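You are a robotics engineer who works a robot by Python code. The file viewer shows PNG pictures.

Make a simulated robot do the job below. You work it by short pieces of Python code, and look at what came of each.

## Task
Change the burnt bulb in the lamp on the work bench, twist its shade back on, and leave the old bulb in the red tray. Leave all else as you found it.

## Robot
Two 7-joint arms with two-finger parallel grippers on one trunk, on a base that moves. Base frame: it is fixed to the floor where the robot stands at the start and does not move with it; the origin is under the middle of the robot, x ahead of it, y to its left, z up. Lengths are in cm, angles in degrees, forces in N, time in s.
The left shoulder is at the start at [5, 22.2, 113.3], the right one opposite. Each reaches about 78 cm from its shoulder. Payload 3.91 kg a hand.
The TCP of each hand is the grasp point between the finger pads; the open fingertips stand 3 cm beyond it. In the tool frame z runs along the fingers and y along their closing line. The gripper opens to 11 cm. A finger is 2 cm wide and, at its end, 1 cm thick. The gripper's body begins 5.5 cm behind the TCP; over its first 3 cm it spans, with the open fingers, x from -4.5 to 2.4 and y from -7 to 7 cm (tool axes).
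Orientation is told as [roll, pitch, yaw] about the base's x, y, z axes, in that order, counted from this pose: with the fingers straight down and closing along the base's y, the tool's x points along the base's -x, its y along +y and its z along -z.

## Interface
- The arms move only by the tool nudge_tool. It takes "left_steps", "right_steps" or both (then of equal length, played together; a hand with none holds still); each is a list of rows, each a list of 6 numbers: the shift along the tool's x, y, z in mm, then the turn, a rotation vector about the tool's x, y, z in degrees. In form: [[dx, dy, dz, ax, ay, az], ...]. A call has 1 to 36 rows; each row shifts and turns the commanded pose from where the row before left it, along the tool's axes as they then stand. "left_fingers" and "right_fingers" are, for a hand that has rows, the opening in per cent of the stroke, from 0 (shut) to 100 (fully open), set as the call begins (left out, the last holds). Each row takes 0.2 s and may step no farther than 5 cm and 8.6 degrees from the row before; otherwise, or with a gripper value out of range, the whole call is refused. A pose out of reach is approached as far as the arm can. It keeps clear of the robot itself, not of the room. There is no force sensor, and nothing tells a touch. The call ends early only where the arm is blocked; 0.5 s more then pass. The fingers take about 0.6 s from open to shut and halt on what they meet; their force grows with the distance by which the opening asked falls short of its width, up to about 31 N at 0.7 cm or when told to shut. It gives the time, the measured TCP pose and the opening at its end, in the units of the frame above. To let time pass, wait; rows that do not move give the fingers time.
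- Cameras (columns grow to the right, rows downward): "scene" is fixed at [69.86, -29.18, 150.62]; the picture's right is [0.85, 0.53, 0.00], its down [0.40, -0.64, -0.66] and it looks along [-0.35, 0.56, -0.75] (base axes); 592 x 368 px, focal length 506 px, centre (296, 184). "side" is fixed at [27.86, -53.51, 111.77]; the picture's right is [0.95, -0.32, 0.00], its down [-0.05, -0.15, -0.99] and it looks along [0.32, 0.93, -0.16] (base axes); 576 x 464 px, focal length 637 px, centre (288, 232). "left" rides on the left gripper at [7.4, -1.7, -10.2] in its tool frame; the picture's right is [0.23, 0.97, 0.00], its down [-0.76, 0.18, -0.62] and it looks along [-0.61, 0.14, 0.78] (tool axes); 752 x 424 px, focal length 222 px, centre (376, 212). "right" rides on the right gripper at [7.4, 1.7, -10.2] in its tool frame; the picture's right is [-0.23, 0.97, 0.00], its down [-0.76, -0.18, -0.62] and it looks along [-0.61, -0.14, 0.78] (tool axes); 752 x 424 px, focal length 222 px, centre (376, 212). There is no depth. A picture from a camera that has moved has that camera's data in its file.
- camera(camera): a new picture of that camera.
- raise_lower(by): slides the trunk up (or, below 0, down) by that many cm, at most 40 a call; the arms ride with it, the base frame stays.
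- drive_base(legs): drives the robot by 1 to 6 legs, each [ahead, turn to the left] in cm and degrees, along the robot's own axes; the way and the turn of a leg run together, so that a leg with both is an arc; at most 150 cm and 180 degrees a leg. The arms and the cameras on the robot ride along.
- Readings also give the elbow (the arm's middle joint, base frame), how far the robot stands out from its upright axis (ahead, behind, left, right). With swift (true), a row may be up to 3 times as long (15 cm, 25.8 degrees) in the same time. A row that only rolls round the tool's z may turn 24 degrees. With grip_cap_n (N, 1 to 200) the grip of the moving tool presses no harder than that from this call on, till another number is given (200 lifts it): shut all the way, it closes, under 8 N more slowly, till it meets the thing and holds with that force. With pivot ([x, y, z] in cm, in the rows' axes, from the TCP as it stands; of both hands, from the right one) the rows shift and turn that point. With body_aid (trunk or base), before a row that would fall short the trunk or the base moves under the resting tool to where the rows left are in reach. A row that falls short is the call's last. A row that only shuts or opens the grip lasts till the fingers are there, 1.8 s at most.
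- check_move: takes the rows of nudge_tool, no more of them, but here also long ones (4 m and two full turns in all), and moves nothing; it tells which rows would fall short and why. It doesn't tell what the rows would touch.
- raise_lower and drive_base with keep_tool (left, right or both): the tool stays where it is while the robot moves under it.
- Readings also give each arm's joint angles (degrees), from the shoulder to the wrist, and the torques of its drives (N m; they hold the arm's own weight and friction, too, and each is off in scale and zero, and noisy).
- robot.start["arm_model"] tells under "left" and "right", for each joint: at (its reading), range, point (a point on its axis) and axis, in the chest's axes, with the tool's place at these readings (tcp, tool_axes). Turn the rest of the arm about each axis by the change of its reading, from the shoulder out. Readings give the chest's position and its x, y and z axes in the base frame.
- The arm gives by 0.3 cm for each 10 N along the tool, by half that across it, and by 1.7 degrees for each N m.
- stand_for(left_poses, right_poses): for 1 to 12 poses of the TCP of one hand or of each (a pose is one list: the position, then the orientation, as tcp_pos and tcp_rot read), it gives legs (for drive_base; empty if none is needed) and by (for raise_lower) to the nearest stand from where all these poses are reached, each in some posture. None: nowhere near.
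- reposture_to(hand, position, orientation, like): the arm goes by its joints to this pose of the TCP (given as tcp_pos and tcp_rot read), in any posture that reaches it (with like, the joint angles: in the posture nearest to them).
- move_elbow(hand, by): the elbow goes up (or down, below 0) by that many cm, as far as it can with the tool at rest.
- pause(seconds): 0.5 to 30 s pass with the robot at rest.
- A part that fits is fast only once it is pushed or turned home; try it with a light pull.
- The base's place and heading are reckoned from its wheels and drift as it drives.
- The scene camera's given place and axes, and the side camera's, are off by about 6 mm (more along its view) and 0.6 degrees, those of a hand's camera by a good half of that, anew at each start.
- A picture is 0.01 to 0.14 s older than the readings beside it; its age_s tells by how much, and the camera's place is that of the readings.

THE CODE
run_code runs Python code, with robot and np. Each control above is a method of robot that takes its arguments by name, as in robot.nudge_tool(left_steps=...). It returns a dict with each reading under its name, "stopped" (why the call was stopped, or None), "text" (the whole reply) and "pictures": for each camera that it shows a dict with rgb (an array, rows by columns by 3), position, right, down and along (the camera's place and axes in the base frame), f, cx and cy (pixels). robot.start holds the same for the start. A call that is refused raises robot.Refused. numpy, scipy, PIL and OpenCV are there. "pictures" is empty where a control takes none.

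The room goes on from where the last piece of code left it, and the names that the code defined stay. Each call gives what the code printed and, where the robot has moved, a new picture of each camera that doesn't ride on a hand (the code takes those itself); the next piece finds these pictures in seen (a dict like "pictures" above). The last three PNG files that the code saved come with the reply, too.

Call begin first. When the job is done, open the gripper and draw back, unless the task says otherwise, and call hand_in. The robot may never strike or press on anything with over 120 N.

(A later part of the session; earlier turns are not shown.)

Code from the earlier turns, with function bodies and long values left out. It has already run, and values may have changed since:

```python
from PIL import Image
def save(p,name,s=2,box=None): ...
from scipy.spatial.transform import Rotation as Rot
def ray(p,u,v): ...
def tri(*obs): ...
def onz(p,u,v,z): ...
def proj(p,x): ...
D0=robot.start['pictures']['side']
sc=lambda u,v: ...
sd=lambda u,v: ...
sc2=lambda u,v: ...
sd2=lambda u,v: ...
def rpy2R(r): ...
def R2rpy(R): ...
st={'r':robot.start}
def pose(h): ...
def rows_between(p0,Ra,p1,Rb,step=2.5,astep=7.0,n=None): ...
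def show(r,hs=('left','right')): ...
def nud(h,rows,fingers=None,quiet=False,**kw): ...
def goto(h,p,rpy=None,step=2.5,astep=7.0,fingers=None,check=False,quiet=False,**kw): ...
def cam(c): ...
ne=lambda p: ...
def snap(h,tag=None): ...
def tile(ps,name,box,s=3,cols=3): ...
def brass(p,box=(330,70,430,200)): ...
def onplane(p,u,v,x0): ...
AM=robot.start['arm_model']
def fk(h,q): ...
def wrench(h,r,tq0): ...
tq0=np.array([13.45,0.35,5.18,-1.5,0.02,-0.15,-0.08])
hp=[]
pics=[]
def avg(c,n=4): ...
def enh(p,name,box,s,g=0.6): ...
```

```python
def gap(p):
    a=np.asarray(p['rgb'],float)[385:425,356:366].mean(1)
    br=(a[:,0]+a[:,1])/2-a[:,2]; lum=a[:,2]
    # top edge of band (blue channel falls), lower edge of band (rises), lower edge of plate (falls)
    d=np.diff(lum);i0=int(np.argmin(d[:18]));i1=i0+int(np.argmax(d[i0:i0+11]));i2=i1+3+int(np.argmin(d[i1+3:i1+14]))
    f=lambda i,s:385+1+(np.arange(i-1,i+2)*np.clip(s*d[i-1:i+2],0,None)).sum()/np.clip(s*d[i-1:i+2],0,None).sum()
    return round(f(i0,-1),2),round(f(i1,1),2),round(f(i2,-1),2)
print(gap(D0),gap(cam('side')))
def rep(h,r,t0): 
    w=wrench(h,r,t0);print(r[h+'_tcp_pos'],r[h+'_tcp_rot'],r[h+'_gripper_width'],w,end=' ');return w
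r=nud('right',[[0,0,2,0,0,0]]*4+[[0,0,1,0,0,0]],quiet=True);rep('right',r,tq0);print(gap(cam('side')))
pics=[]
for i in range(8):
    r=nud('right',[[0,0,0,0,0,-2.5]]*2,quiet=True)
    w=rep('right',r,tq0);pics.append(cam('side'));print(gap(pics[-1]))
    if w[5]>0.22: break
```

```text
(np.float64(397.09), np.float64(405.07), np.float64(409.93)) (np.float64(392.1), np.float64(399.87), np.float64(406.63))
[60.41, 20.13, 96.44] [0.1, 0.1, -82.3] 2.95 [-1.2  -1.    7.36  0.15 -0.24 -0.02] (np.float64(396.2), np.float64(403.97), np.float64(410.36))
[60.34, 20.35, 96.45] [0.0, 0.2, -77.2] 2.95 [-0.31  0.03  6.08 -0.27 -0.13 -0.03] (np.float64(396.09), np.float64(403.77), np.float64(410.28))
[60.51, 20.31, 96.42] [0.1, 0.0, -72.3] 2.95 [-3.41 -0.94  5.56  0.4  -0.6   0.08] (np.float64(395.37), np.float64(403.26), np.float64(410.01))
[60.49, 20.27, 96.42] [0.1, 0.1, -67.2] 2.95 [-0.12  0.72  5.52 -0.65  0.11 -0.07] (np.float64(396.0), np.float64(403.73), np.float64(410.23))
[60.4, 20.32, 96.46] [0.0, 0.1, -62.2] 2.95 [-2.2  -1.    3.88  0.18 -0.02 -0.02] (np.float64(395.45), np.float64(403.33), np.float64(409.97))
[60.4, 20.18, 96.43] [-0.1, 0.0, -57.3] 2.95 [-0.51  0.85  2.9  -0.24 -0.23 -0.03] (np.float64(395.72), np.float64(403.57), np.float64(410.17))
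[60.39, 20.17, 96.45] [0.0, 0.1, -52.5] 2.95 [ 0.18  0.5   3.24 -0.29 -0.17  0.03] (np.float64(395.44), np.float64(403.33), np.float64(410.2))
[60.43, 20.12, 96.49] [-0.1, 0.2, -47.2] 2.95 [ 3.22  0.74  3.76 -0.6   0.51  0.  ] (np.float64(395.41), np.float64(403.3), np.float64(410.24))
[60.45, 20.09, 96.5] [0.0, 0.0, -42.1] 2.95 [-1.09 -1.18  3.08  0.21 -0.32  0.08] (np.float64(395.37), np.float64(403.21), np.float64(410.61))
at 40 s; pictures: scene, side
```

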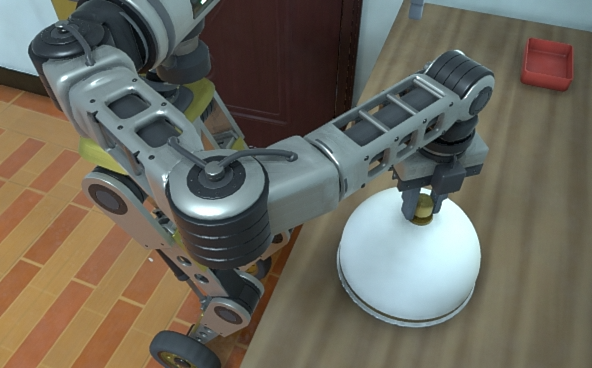

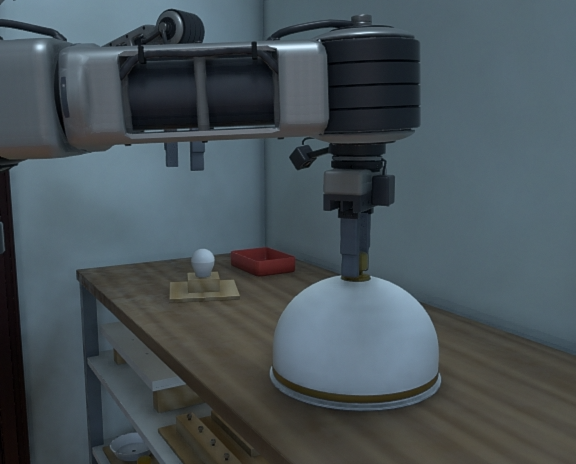

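```python
pics=[]
for i in range(4):
    r=nud('right',[[0,0,-1.5,0,0,0]],quiet=True)
    w=rep('right',r,tq0);pics.append(cam('side'));print([float(x) for x in gap(pics[-1])],r['chest position'])
    if w[2]>7: break
tile(pics,'a.png',(255,340,455,425),5,1)
```

```text
[60.45, 20.09, 96.5] [0.0, 0.0, -42.1] 2.95 [-2.51 -2.24  5.71  0.31 -0.45 -0.01] [395.37, 403.19, 410.58] [11.4, 23.2, 113.62]
[60.5, 20.04, 96.57] [-0.1, 0.1, -42.1] 2.95 [-0.64  1.54  8.37 -0.3  -0.12 -0.01] [394.33, 402.27, 409.75] [11.44, 23.2, 113.62]
at 41 s; pictures: scene, side, a.png
```

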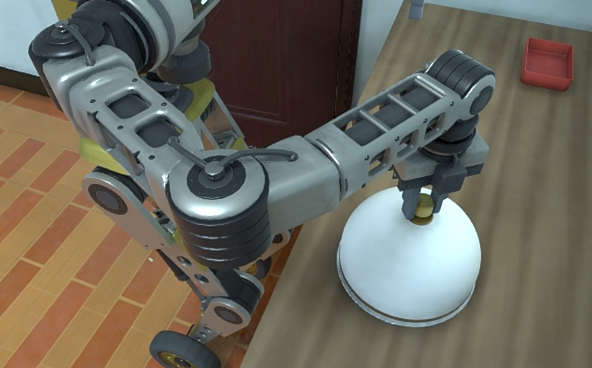

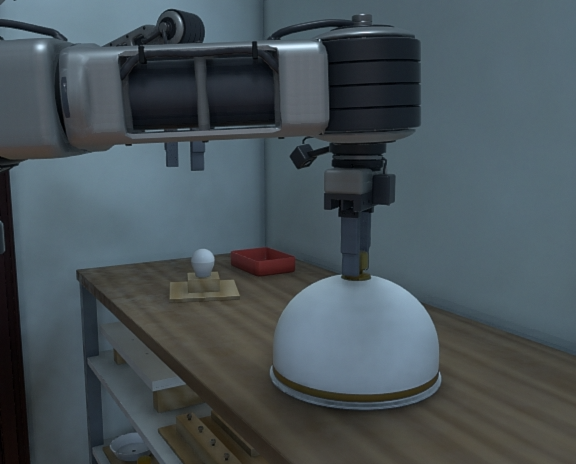

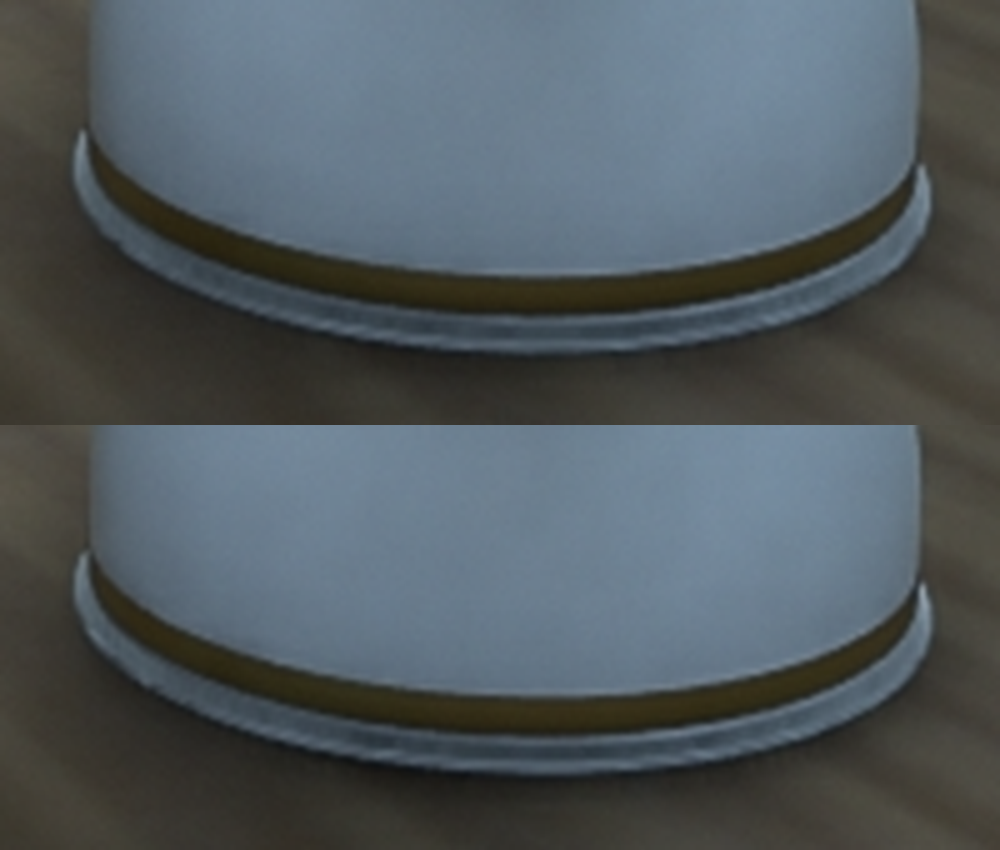

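```python
def gp(): 
    try: return [float(x) for x in gap(cam('side'))]
    except Exception as e: return None
r=nud('right',[[0,0,1.5,0,0,0]]*2,quiet=True);w=rep('right',r,tq0);print(gp())
for i in range(4):
    dz=float(np.clip((w[2]-2.5)*0.25,-0.8,0.8))
    r=nud('right',[[0,0,-0.14+dz/2,0,0,-5]]*2,quiet=True)
    w=rep('right',r,tq0);print(gp(),r['right_joint angles'][6],r['chest position'][2])
    if w[5]>0.25: break
pics=[cam('side')]
for i in range(3):
    r=nud('right',[[0,0,-1.5,0,0,0]],quiet=True)
    w=rep('right',r,tq0);pics.append(cam('side'));print(gp(),r['chest position'])
    if w[2]>7: break
nup=i+1
tile(pics,'a.png',(255,340,455,425),4,1)
```

```text
[60.43, 20.21, 96.54] [0.0, 0.0, -42.1] 2.95 [ 3.17 -0.16  3.06 -0.19  0.36  0.06] [395.2, 402.83, 410.14]
[60.42, 20.2, 96.57] [0.0, 0.0, -32.4] 2.95 [-0.79 -1.08  2.75  0.18 -0.41  0.05] [394.99, 402.7, 410.14] -77.0 113.62
[60.34, 20.13, 96.58] [0.0, -0.1, -22.0] 2.95 [-2.53 -0.79  0.53 -0.3  -0.15  0.03] [394.44, 402.54, 410.11] -87.3 113.63
[60.34, 20.1, 96.61] [0.0, -0.1, -11.7] 2.95 [ 1.84 -0.8   3.04 -0.32  0.5   0.07] [394.27, 402.09, 410.12] -97.5 113.62
[60.41, 20.16, 96.67] [-0.1, -0.1, -2.3] 2.95 [-2.59 -2.17  0.42  0.28 -0.51  0.05] [394.16, 401.88, 410.14] -107.1 113.63
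[60.45, 20.06, 96.74] [-0.1, 0.0, -2.2] 2.95 [-0.19  0.78  2.97 -0.35  0.06 -0.02] [393.25, 401.08, 410.16] [11.39, 23.2, 113.62]
[60.44, 20.15, 96.94] [-0.1, 0.0, -2.2] 2.95 [ 0.49  2.02  2.64 -0.51  0.18 -0.03] [392.07, 399.82, 410.18] [11.39, 23.2, 113.63]
[60.43, 20.21, 97.03] [-0.2, -0.1, -2.2] 2.95 [-2.64 -1.71  1.31  0.35 -0.54  0.03] [390.34, 398.26, 410.15] [11.4, 23.21, 113.63]
at 46 s; pictures: scene, side, a.png
```

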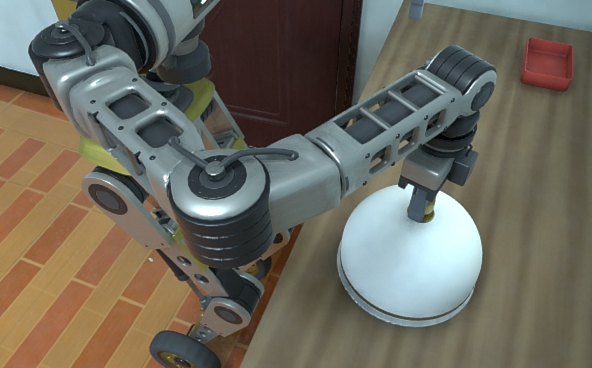

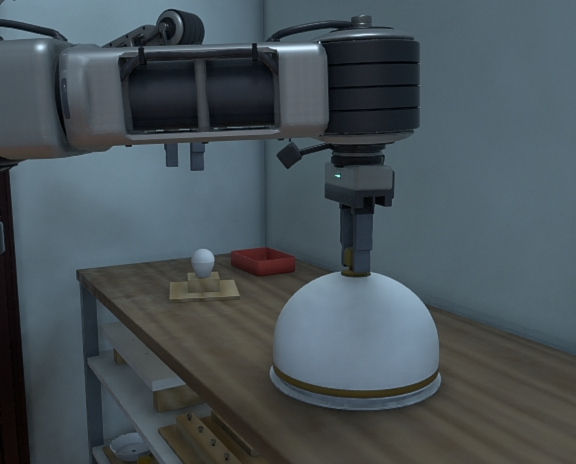

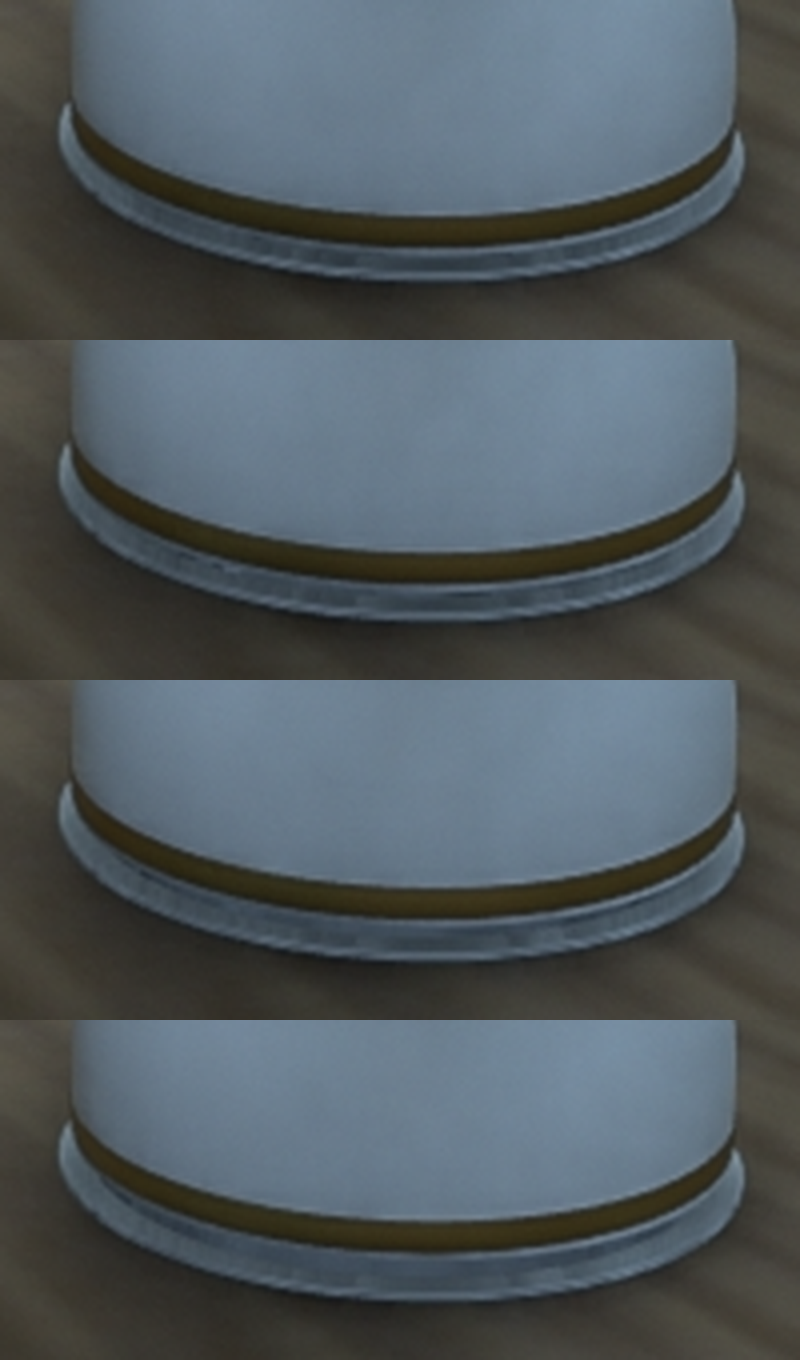

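```python
for i in range(3):
    r=nud('right',[[0,0,-3,0,0,0]]*3,quiet=True);w=rep('right',r,tq0);print()
    if w[2]>6: break
else:
    p1=cam('side')
    r=nud('right',[[0,0,-10,0,0,0]]*11)
    enh(p1,'a.png',(260,330,450,425),6)
    enh(cam('side'),'b.png',(260,280,450,425),6)
    save(cam('left'),'c.png',4,(0,0,260,220))
```

```text
[60.42, 20.25, 98.0] [-0.1, -0.1, -2.2] 2.95 [-0.73 -0.86  1.21  0.17 -0.17  0.01] 
[60.55, 20.11, 98.78] [-0.2, -0.1, -2.2] 2.95 [-0.13 -0.53  2.56  0.05  0.1   0.03] 
[60.5, 20.15, 99.69] [-0.1, 0.0, -2.2] 2.95 [ 1.    1.34  2.8  -0.34  0.29  0.03] 
t 51.8 stopped None
  right [60.45, 20.32, 110.35] [-0.2, -0.1, -2.2] w 2.95 q [107.9, 28.2, -86.3, 83.1, -75.6, 103.8, -109.6] tq [14.12, -0.07, 5.53, -2.19, 0.11, -0.05, -0.04] el [48.05, -4.81, 122.22]
at 52 s; pictures: scene, side, a.png, b.png, c.png
```

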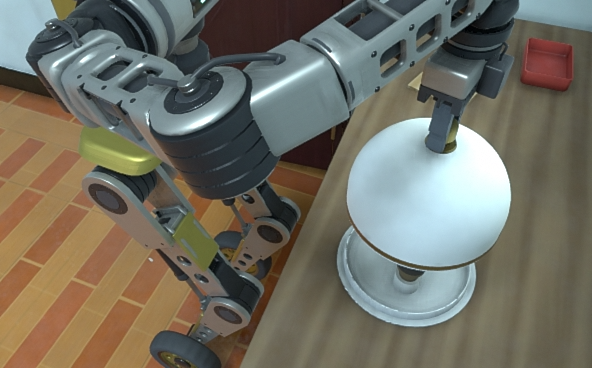

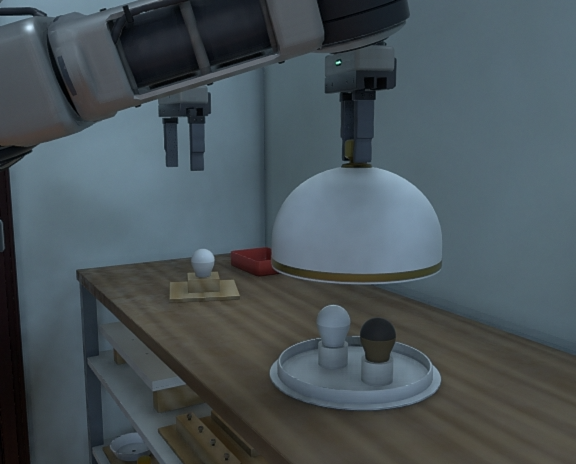

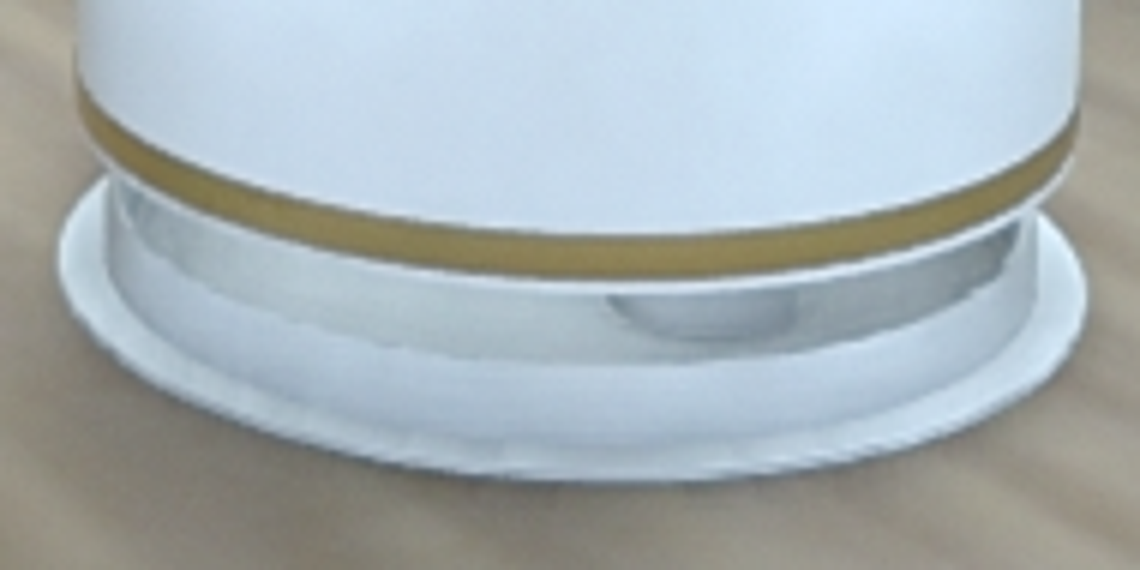

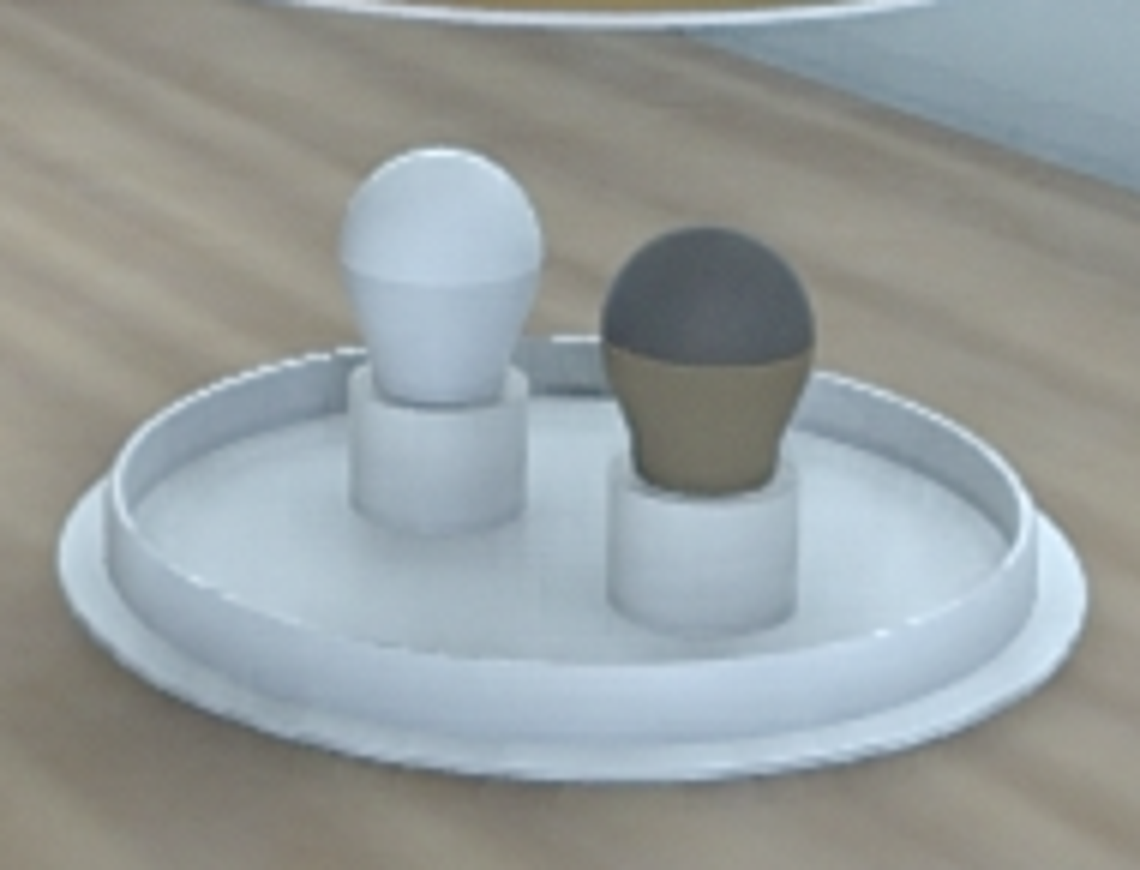

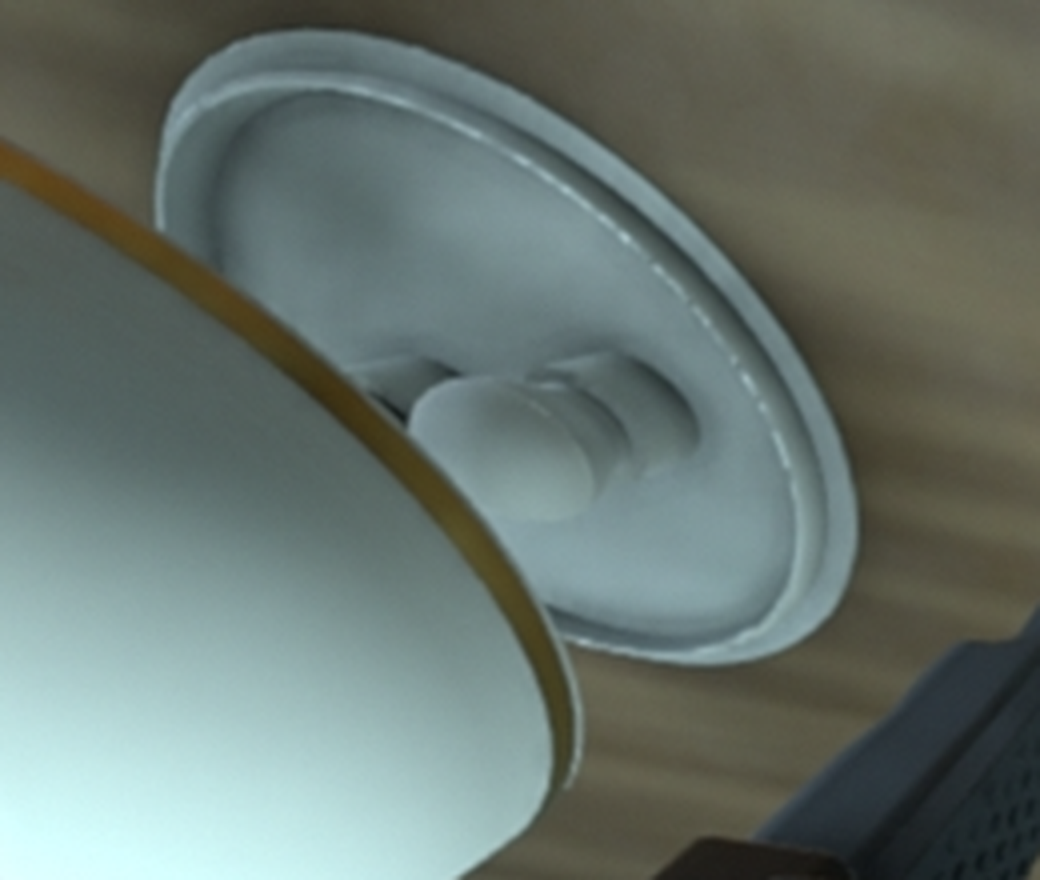

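```python
SOPEN=cam('side')
goto('right',[63,0,110.3],None,step=2.0)
SOPEN=cam('side');COPEN=cam('scene')
r=robot.drive_base(legs=[[0,-12]]);st['r']=r;print(r['stopped'],r['robot x, y, heading']);show(r)
save(cam('right'),'a.png',1.5);save(cam('left'),'b.png',1.5)
```

```text
t 54.4 stopped None
  right [62.99, -0.23, 110.65] [-0.1, -0.1, -2.3] w 2.95 q [112.2, 55.9, -91.3, 86.4, -78.4, 107.7, -134.7] tq [11.9, -2.91, 5.15, -1.74, -0.02, -0.06, -0.04] el [41.54, -17.25, 120.41]
None [11.52, 23.39, -1.4]
t 55.8 stopped None
  left [49.98, 46.14, 107.93] [-0.1, 0.0, -1.1] w 11.03 q [104.8, 57.4, -81.1, 112.9, -73.7, 106.1, -121.2] tq [14.83, -1.48, 3.78, -1.31, -0.02, 0.03, -0.04] el [34.65, 69.05, 118.33]
  right [56.74, -10.43, 110.64] [0.0, 0.1, -14.4] w 2.95 q [112.1, 55.8, -91.3, 86.4, -78.5, 107.8, -134.6] tq [12.47, -2.02, 5.43, -2.25, 0.07, -0.09, -0.11] el [32.58, -23.01, 120.35]
at 56 s; pictures: scene, side, a.png, b.png
```

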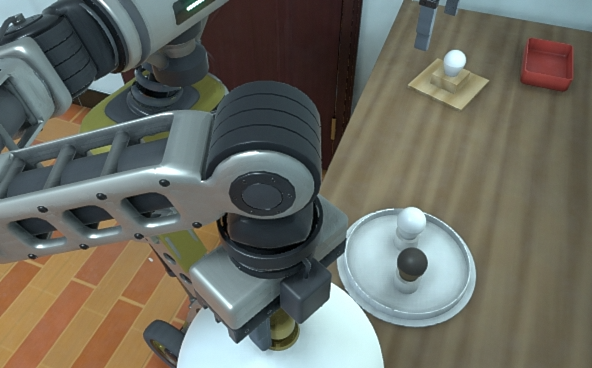

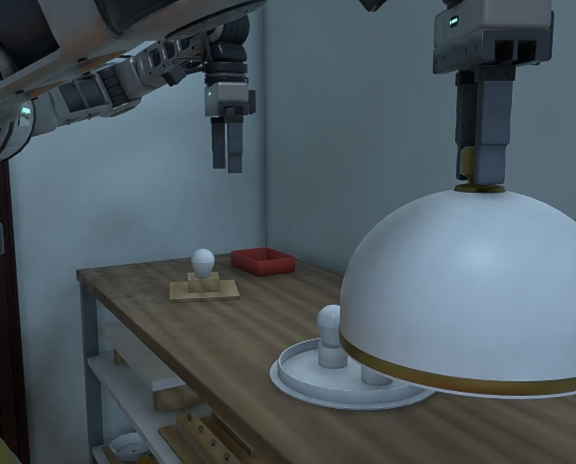

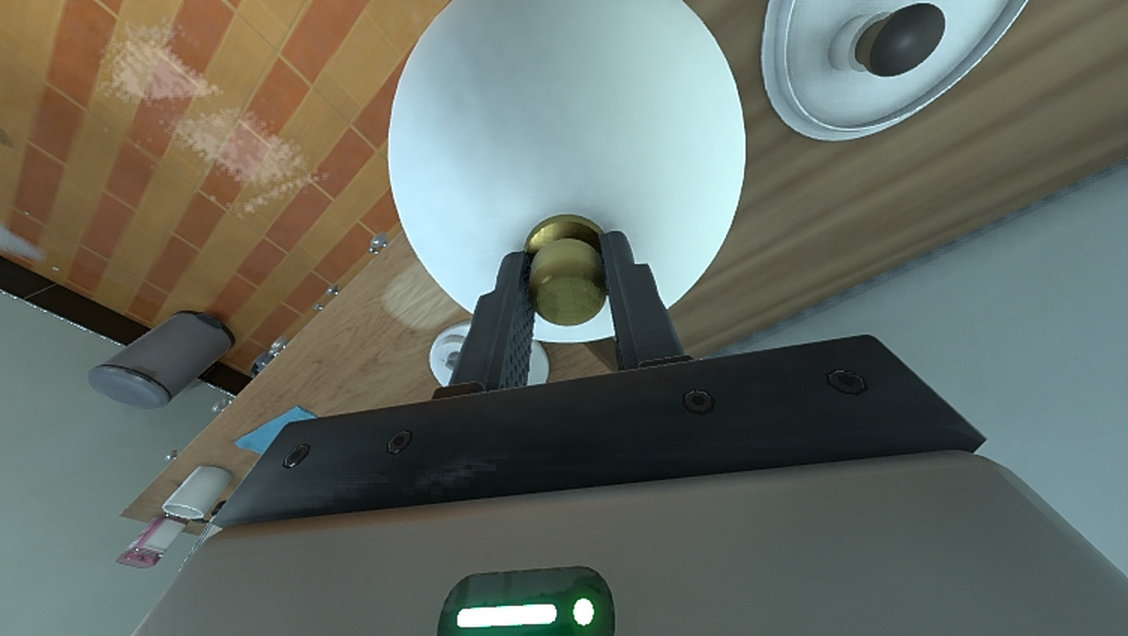

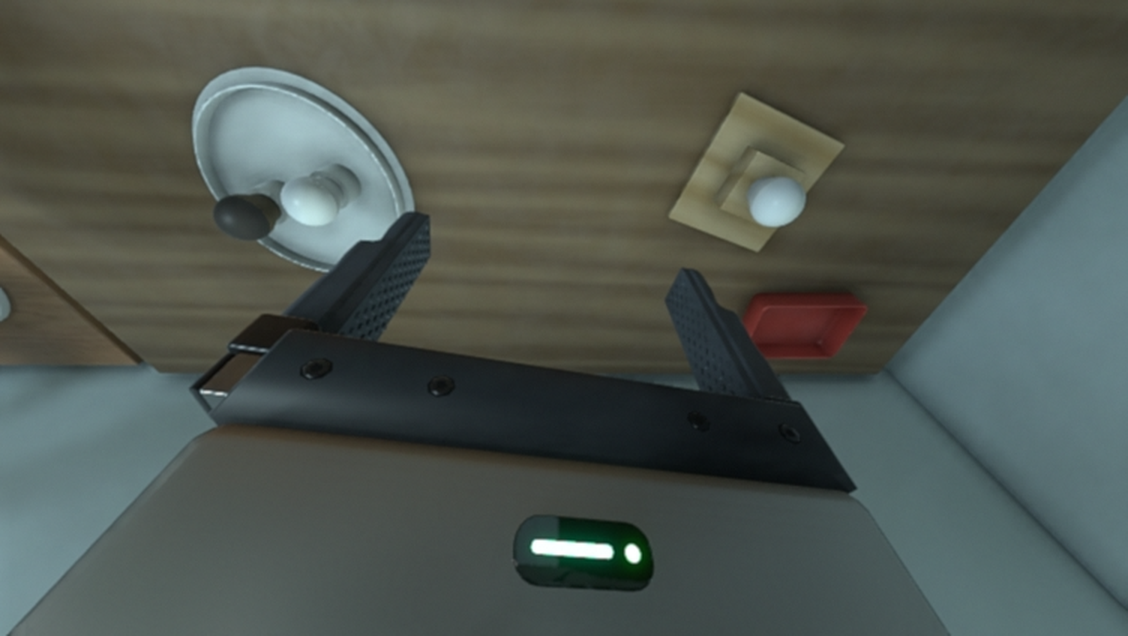

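```python
print(goto('right',[70.5,-3.5,108],[0,0,-2.2],check=True))
goto('right',[70.5,-3.5,108],[0,0,-2.2],step=2.0)
save(cam('right'),'a.png',1.5)
goto('right',[70.5,-3.5,98.5],[0,0,-2.2],step=1.5)
save(cam('right'),'b.png',1.5)
```

```text
every row is in reach
t 57.9 stopped None
  right [70.63, -3.77, 107.99] [-0.3, -0.2, -2.3] w 2.95 q [104.5, 22.9, -92.4, 39.6, -84.3, 102.4, -162.0] tq [17.67, -0.9, 2.94, -1.79, -0.02, -0.02, -0.12] el [42.95, -9.31, 120.83]
t 59.9 stopped None
  right [70.62, -3.41, 98.49] [-0.1, 0.1, -2.1] w 2.95 q [95.3, 27.1, -93.2, 48.6, -85.9, 92.6, -157.6] tq [17.62, -0.43, 4.0, -1.4, 0.06, -0.05, -0.07] el [42.92, -11.39, 116.15]
at 60 s; pictures: scene, side, a.png, b.png
```

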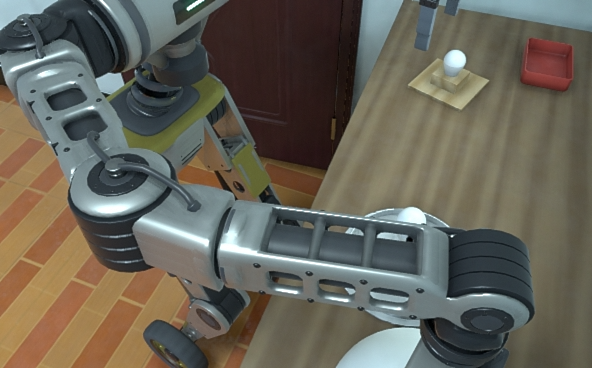

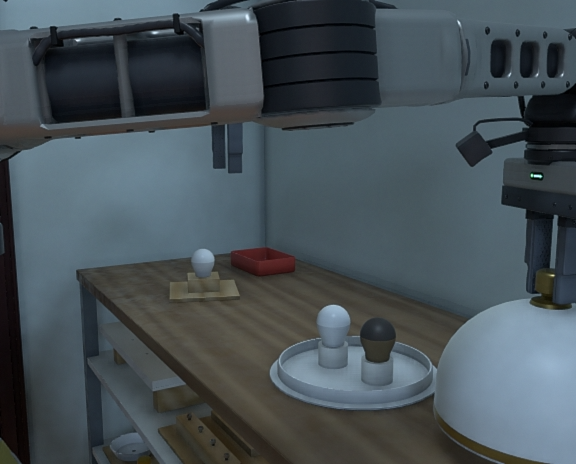

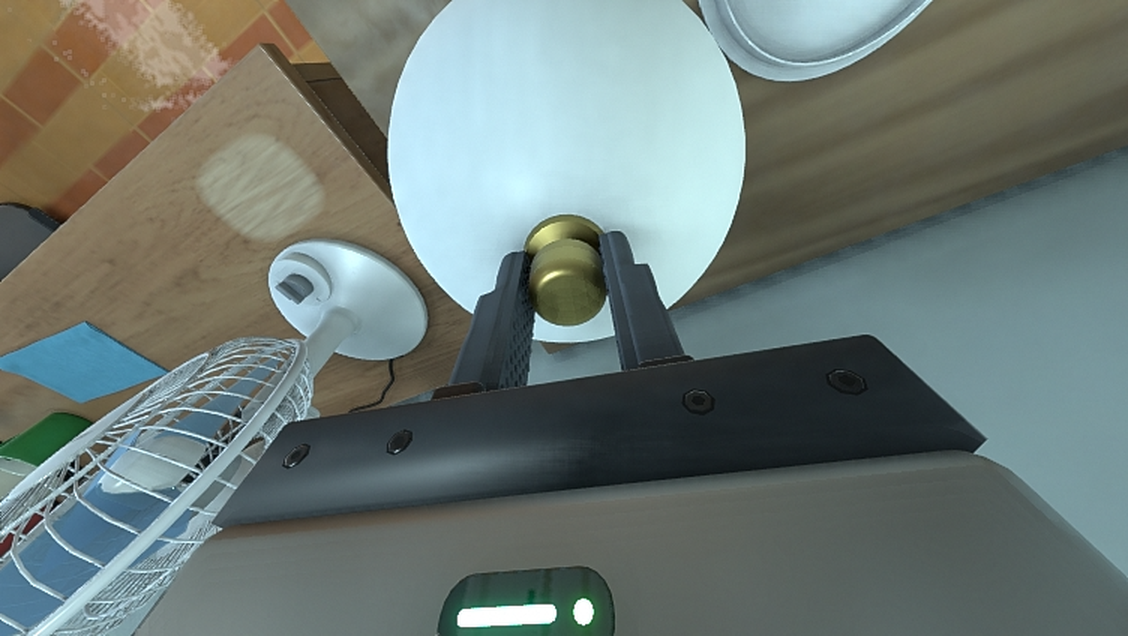

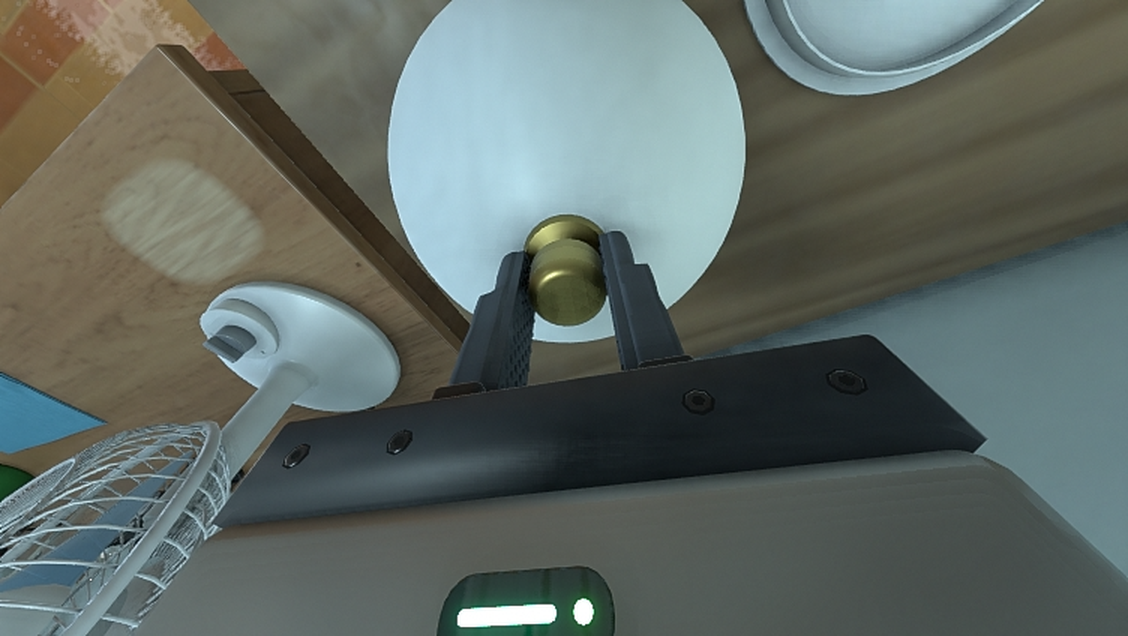

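```python
def tqavg(h,n=4):
    t=[]
    for i in range(n):
        r=robot.pause(seconds=0.5);st['r']=r;t.append(r[h+'_joint torques'])
    return np.mean(t,0)
def force(h,r,t0):
    # force only (plus torque about z), less noisy
    ax,pt,tcp=fk(h,r[h+'_joint angles']);C=np.array(r['chest axes']).T
    J=np.hstack([np.cross(ax,(tcp-pt)/100)@C.T,ax@C.T])
    sig=np.array([.35,.3,.15,.12,.04,.04,.03]);pri=np.array([30,30,30,.15,.15,1.])
    A=np.vstack([J/sig[:,None],np.diag(1/pri)]);b=np.r_[(np.array(r[h+'_joint torques'])-t0)/sig,np.zeros(6)]
    return np.linalg.lstsq(A,b,rcond=None)[0].round(2)
def rep(h,r,t0,end='\n'): 
    w=force(h,r,t0);print(r[h+'_tcp_pos'],r[h+'_tcp_rot'],r[h+'_gripper_width'],'F',w[:3],'Mz',w[5],end=end);return w
goto('right',[70.5,-3.5,96.8],[0,0,-2.2],step=0.7)
t0=tqavg('right')
for i in range(10):
    r=nud('right',[[0,0,1.5,0,0,0]],quiet=True);w=rep('right',r,t0)
    if w[2]<-3.5: break
```

```text
t 60.9 stopped None
  right [70.3, -3.59, 96.71] [-0.1, 0.1, -2.1] w 2.95 q [93.7, 28.3, -93.4, 50.8, -86.4, 90.8, -156.7] tq [16.47, -0.25, 4.0, -1.79, 0.06, -0.16, -0.13] el [42.56, -11.92, 115.16]
[70.23, -3.5, 96.39] [-0.1, 0.1, -2.1] 2.95 F [ 0.61 -0.55  0.8 ] Mz 0.04
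[70.31, -3.37, 96.41] [-0.1, 0.1, -2.0] 2.95 F [-0.31 -0.26 -0.62] Mz -0.03
[70.37, -3.44, 96.25] [-0.1, 0.2, -2.0] 2.95 F [-0.18  0.32 -0.57] Mz -0.04
[70.4, -3.37, 96.16] [-0.1, 0.1, -2.1] 2.95 F [-0.33 -0.26 -0.76] Mz -0.01
[70.4, -3.39, 96.05] [-0.1, 0.1, -2.1] 2.95 F [ 0.86 -0.15 -0.6 ] Mz 0.02
[70.32, -3.46, 95.88] [-0.1, 0.0, -2.1] 2.95 F [-0.26 -0.34 -1.63] Mz -0.02
[70.3, -3.46, 95.87] [-0.1, 0.0, -2.0] 2.95 F [-1.21  1.31 -3.87] Mz -0.06
at 67 s; pictures: scene, side
```

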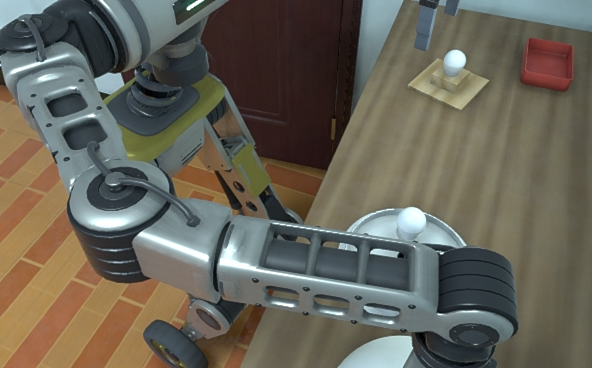

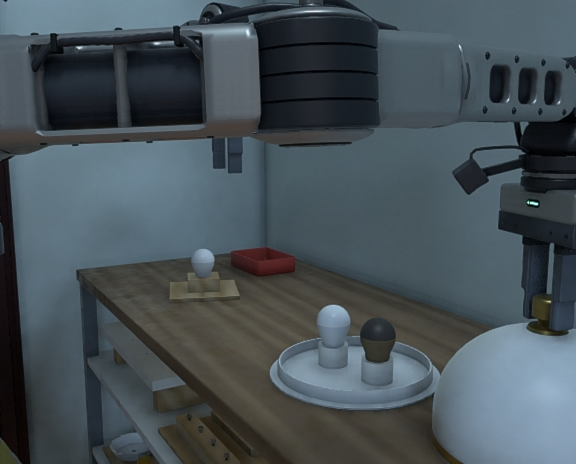

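```python
SHADE=np.array([70.3,-3.46,95.87])
r=nud('right',[[0,0,0,0,0,0]]*3,fingers=60)
r=nud('right',[[0,0,-10,0,0,0]]*8)
SHV=snap('right')
goto('right',[45,-12,106],[0,0,-2],step=3)
S=cam('scene');D=cam('side')
save(S,'a.png',6,(325,190,495,340));enh(D,'b.png',(260,280,450,425),6)
print('burnt',tri((S,412,262),(D,378.2,335.5)),'good',tri((S,411.5,221),(D,333.7,321.5)))
```

```text
t 67.5 stopped None
  right [70.29, -3.45, 95.67] [-0.1, 0.0, -2.1] w 6.64 q [92.6, 28.3, -93.6, 50.9, -86.7, 89.7, -156.5] tq [16.22, 0.42, 3.73, -1.38, 0.04, -0.09, -0.09] el [42.47, -12.1, 114.66]
t 69.6 stopped None
  right [70.38, -3.46, 103.58] [-0.1, 0.0, -2.0] w 6.64 q [100.1, 26.1, -91.7, 46.4, -85.2, 98.3, -158.5] tq [16.59, -0.83, 3.29, -1.68, 0.02, -0.01, -0.12] el [42.8, -10.99, 118.49]
t 71.8 stopped None
  right [44.93, -12.08, 106.19] [0.2, -0.1, -2.2] w 6.64 q [107.4, 79.1, -85.2, 117.5, -76.4, 107.4, -138.4] tq [6.08, -2.61, 4.34, -2.49, 0.14, -0.01, -0.13] el [22.35, -28.14, 116.33]
burnt (array([62.99, 14.81, 86.34]), [0.02, 0.02]) good (array([59.93, 21.79, 86.42]), [0.02, 0.02])
at 72 s; pictures: scene, side, a.png, b.png
```

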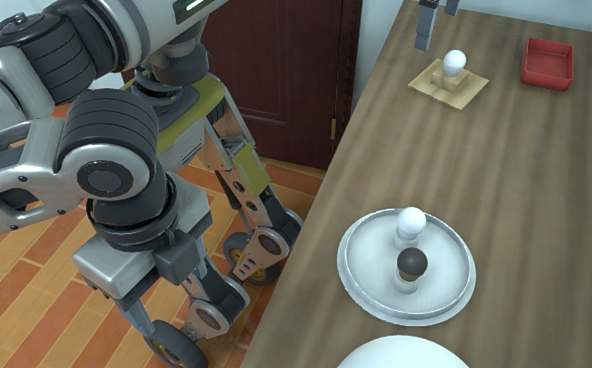

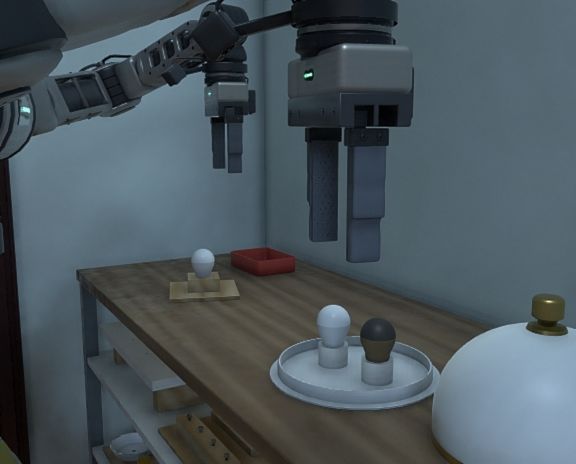

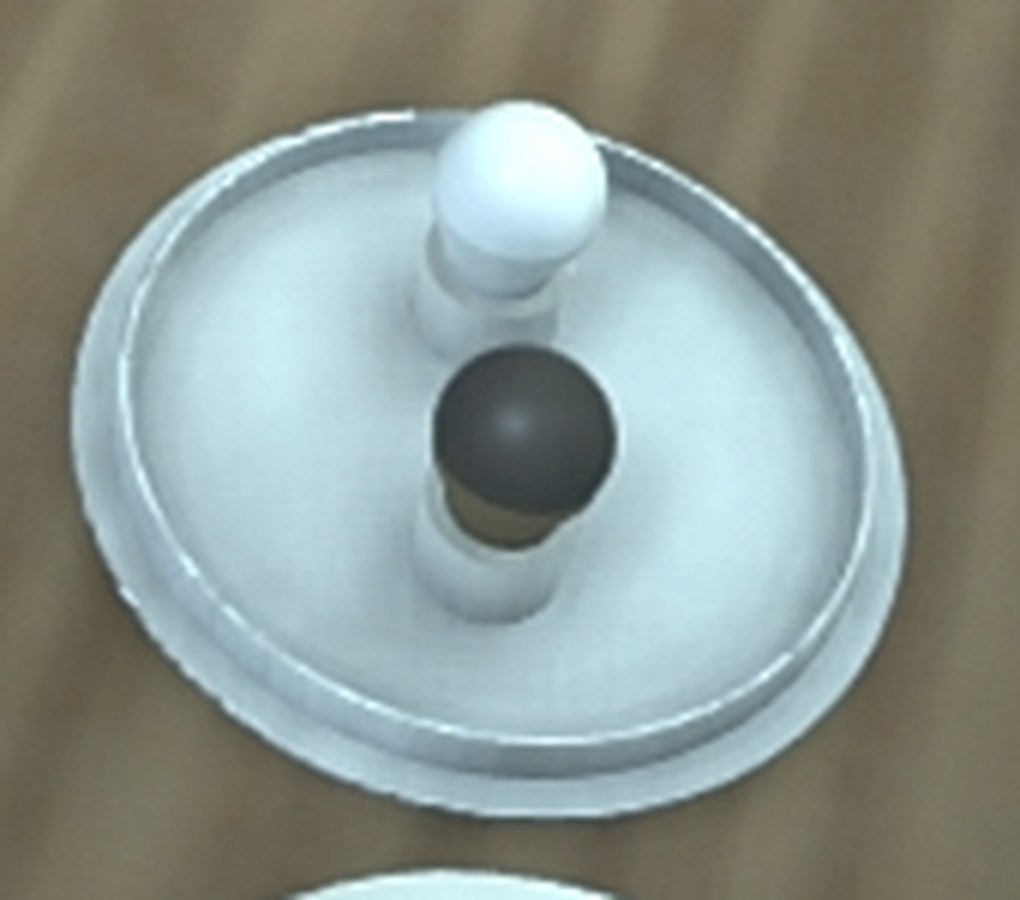

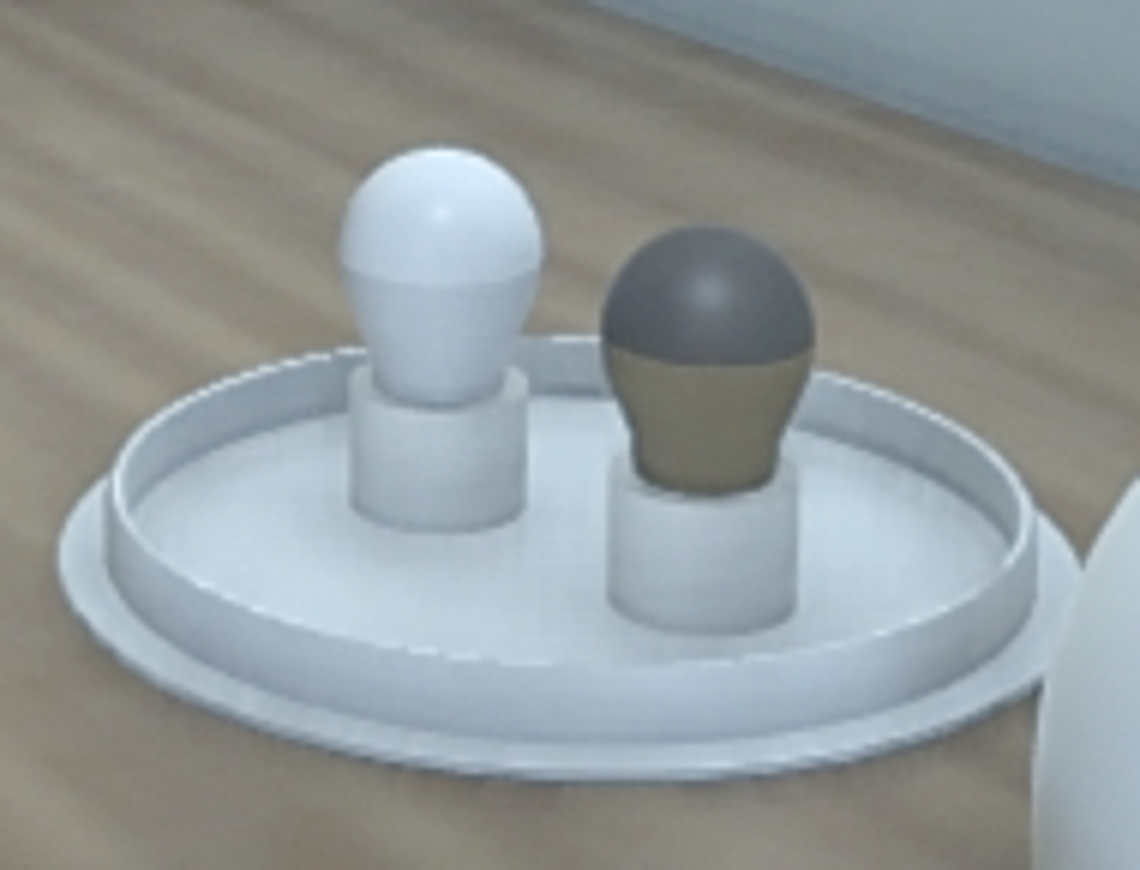

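```python
goto('right',[42,-20,110],[0,0,-20],step=3)
print(goto('left',[62.1,16.9,100],[0,0,-90],check=True))
goto('left',[62.1,16.9,100],[0,0,-90],step=3,fingers=70)
r=goto('left',[62.1,16.9,94],[0,0,-90],step=1.5)
print([l for l in r['text'].split('\n') if 'allow' in l])
views=[snap('left')]
for i in range(3):
    r=nud('left',[[0,0,0,0,0,-15]]*6)
    views.append(snap('left'))
tile(views,'a.png',(256,10,496,250),2.5,2)
```

```text
t 75.7 stopped None
  right [41.75, -19.79, 110.17] [0.1, -0.1, -19.8] w 6.64 q [152.7, 88.1, -124.5, 111.4, -77.2, 115.4, -135.8] tq [3.91, -7.28, 3.72, -1.61, 0.04, -0.1, -0.12] el [17.2, -28.6, 116.42]
left hand would fall short: row 10, 11, 12, 13, 14 (row 10: joint 7 at its end (1 is at the shoulder); short by 1.4 cm and 4.0 degrees; another posture of the arm reaches the last pose; with body_aid the robot looks for a place from which the rows are in reach)
t 77.9 stopped None
  left [58.21, 26.26, 102.36] [-0.2, -0.1, -61.3] w 7.7 q [90.7, 17.3, -77.6, 84.4, -90.4, 102.5, -172.8] tq [21.35, 0.28, 4.07, 0.3, -0.05, 0.01, -0.01] el [46.24, 51.62, 115.1]
t 78.5 stopped None
  left [58.19, 26.3, 102.37] [-0.1, -0.1, -61.2] w 7.7 q [93.1, 17.6, -80.2, 84.4, -88.0, 100.9, -172.7] tq [20.68, -0.06, 4.33, -0.24, -0.04, 0.06, -0.03] el [46.09, 51.99, 115.88]
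["left joints allow a turn about the tool's z of: [0.0, -340.0]"]
t 80.1 stopped None
  left [58.25, 26.3, 102.38] [0.1, 0.0, 28.9] w 7.7 q [94.2, 17.7, -82.2, 84.2, -86.9, 99.5, -82.8] tq [21.08, -0.33, 4.35, -0.22, -0.03, 0.03, -0.03] el [46.21, 51.76, 116.69]
t 81.8 stopped None
  left [58.16, 26.26, 102.26] [0.2, -0.1, 118.8] w 7.7 q [95.0, 17.8, -83.4, 84.0, -85.9, 98.6, 7.0] tq [21.07, 0.33, 4.38, -0.34, -0.03, 0.06, 0.01] el [46.16, 52.08, 116.93]
t 83.5 stopped None
  left [58.34, 26.32, 102.32] [0.1, -0.1, -151.1] w 7.7 q [96.7, 18.3, -86.2, 84.4, -84.2, 96.2, 96.8] tq [21.5, 0.36, 4.22, -0.26, -0.02, 0.07, 0.0] el [45.73, 52.09, 117.88]
at 83 s; pictures: scene, side, a.png
```

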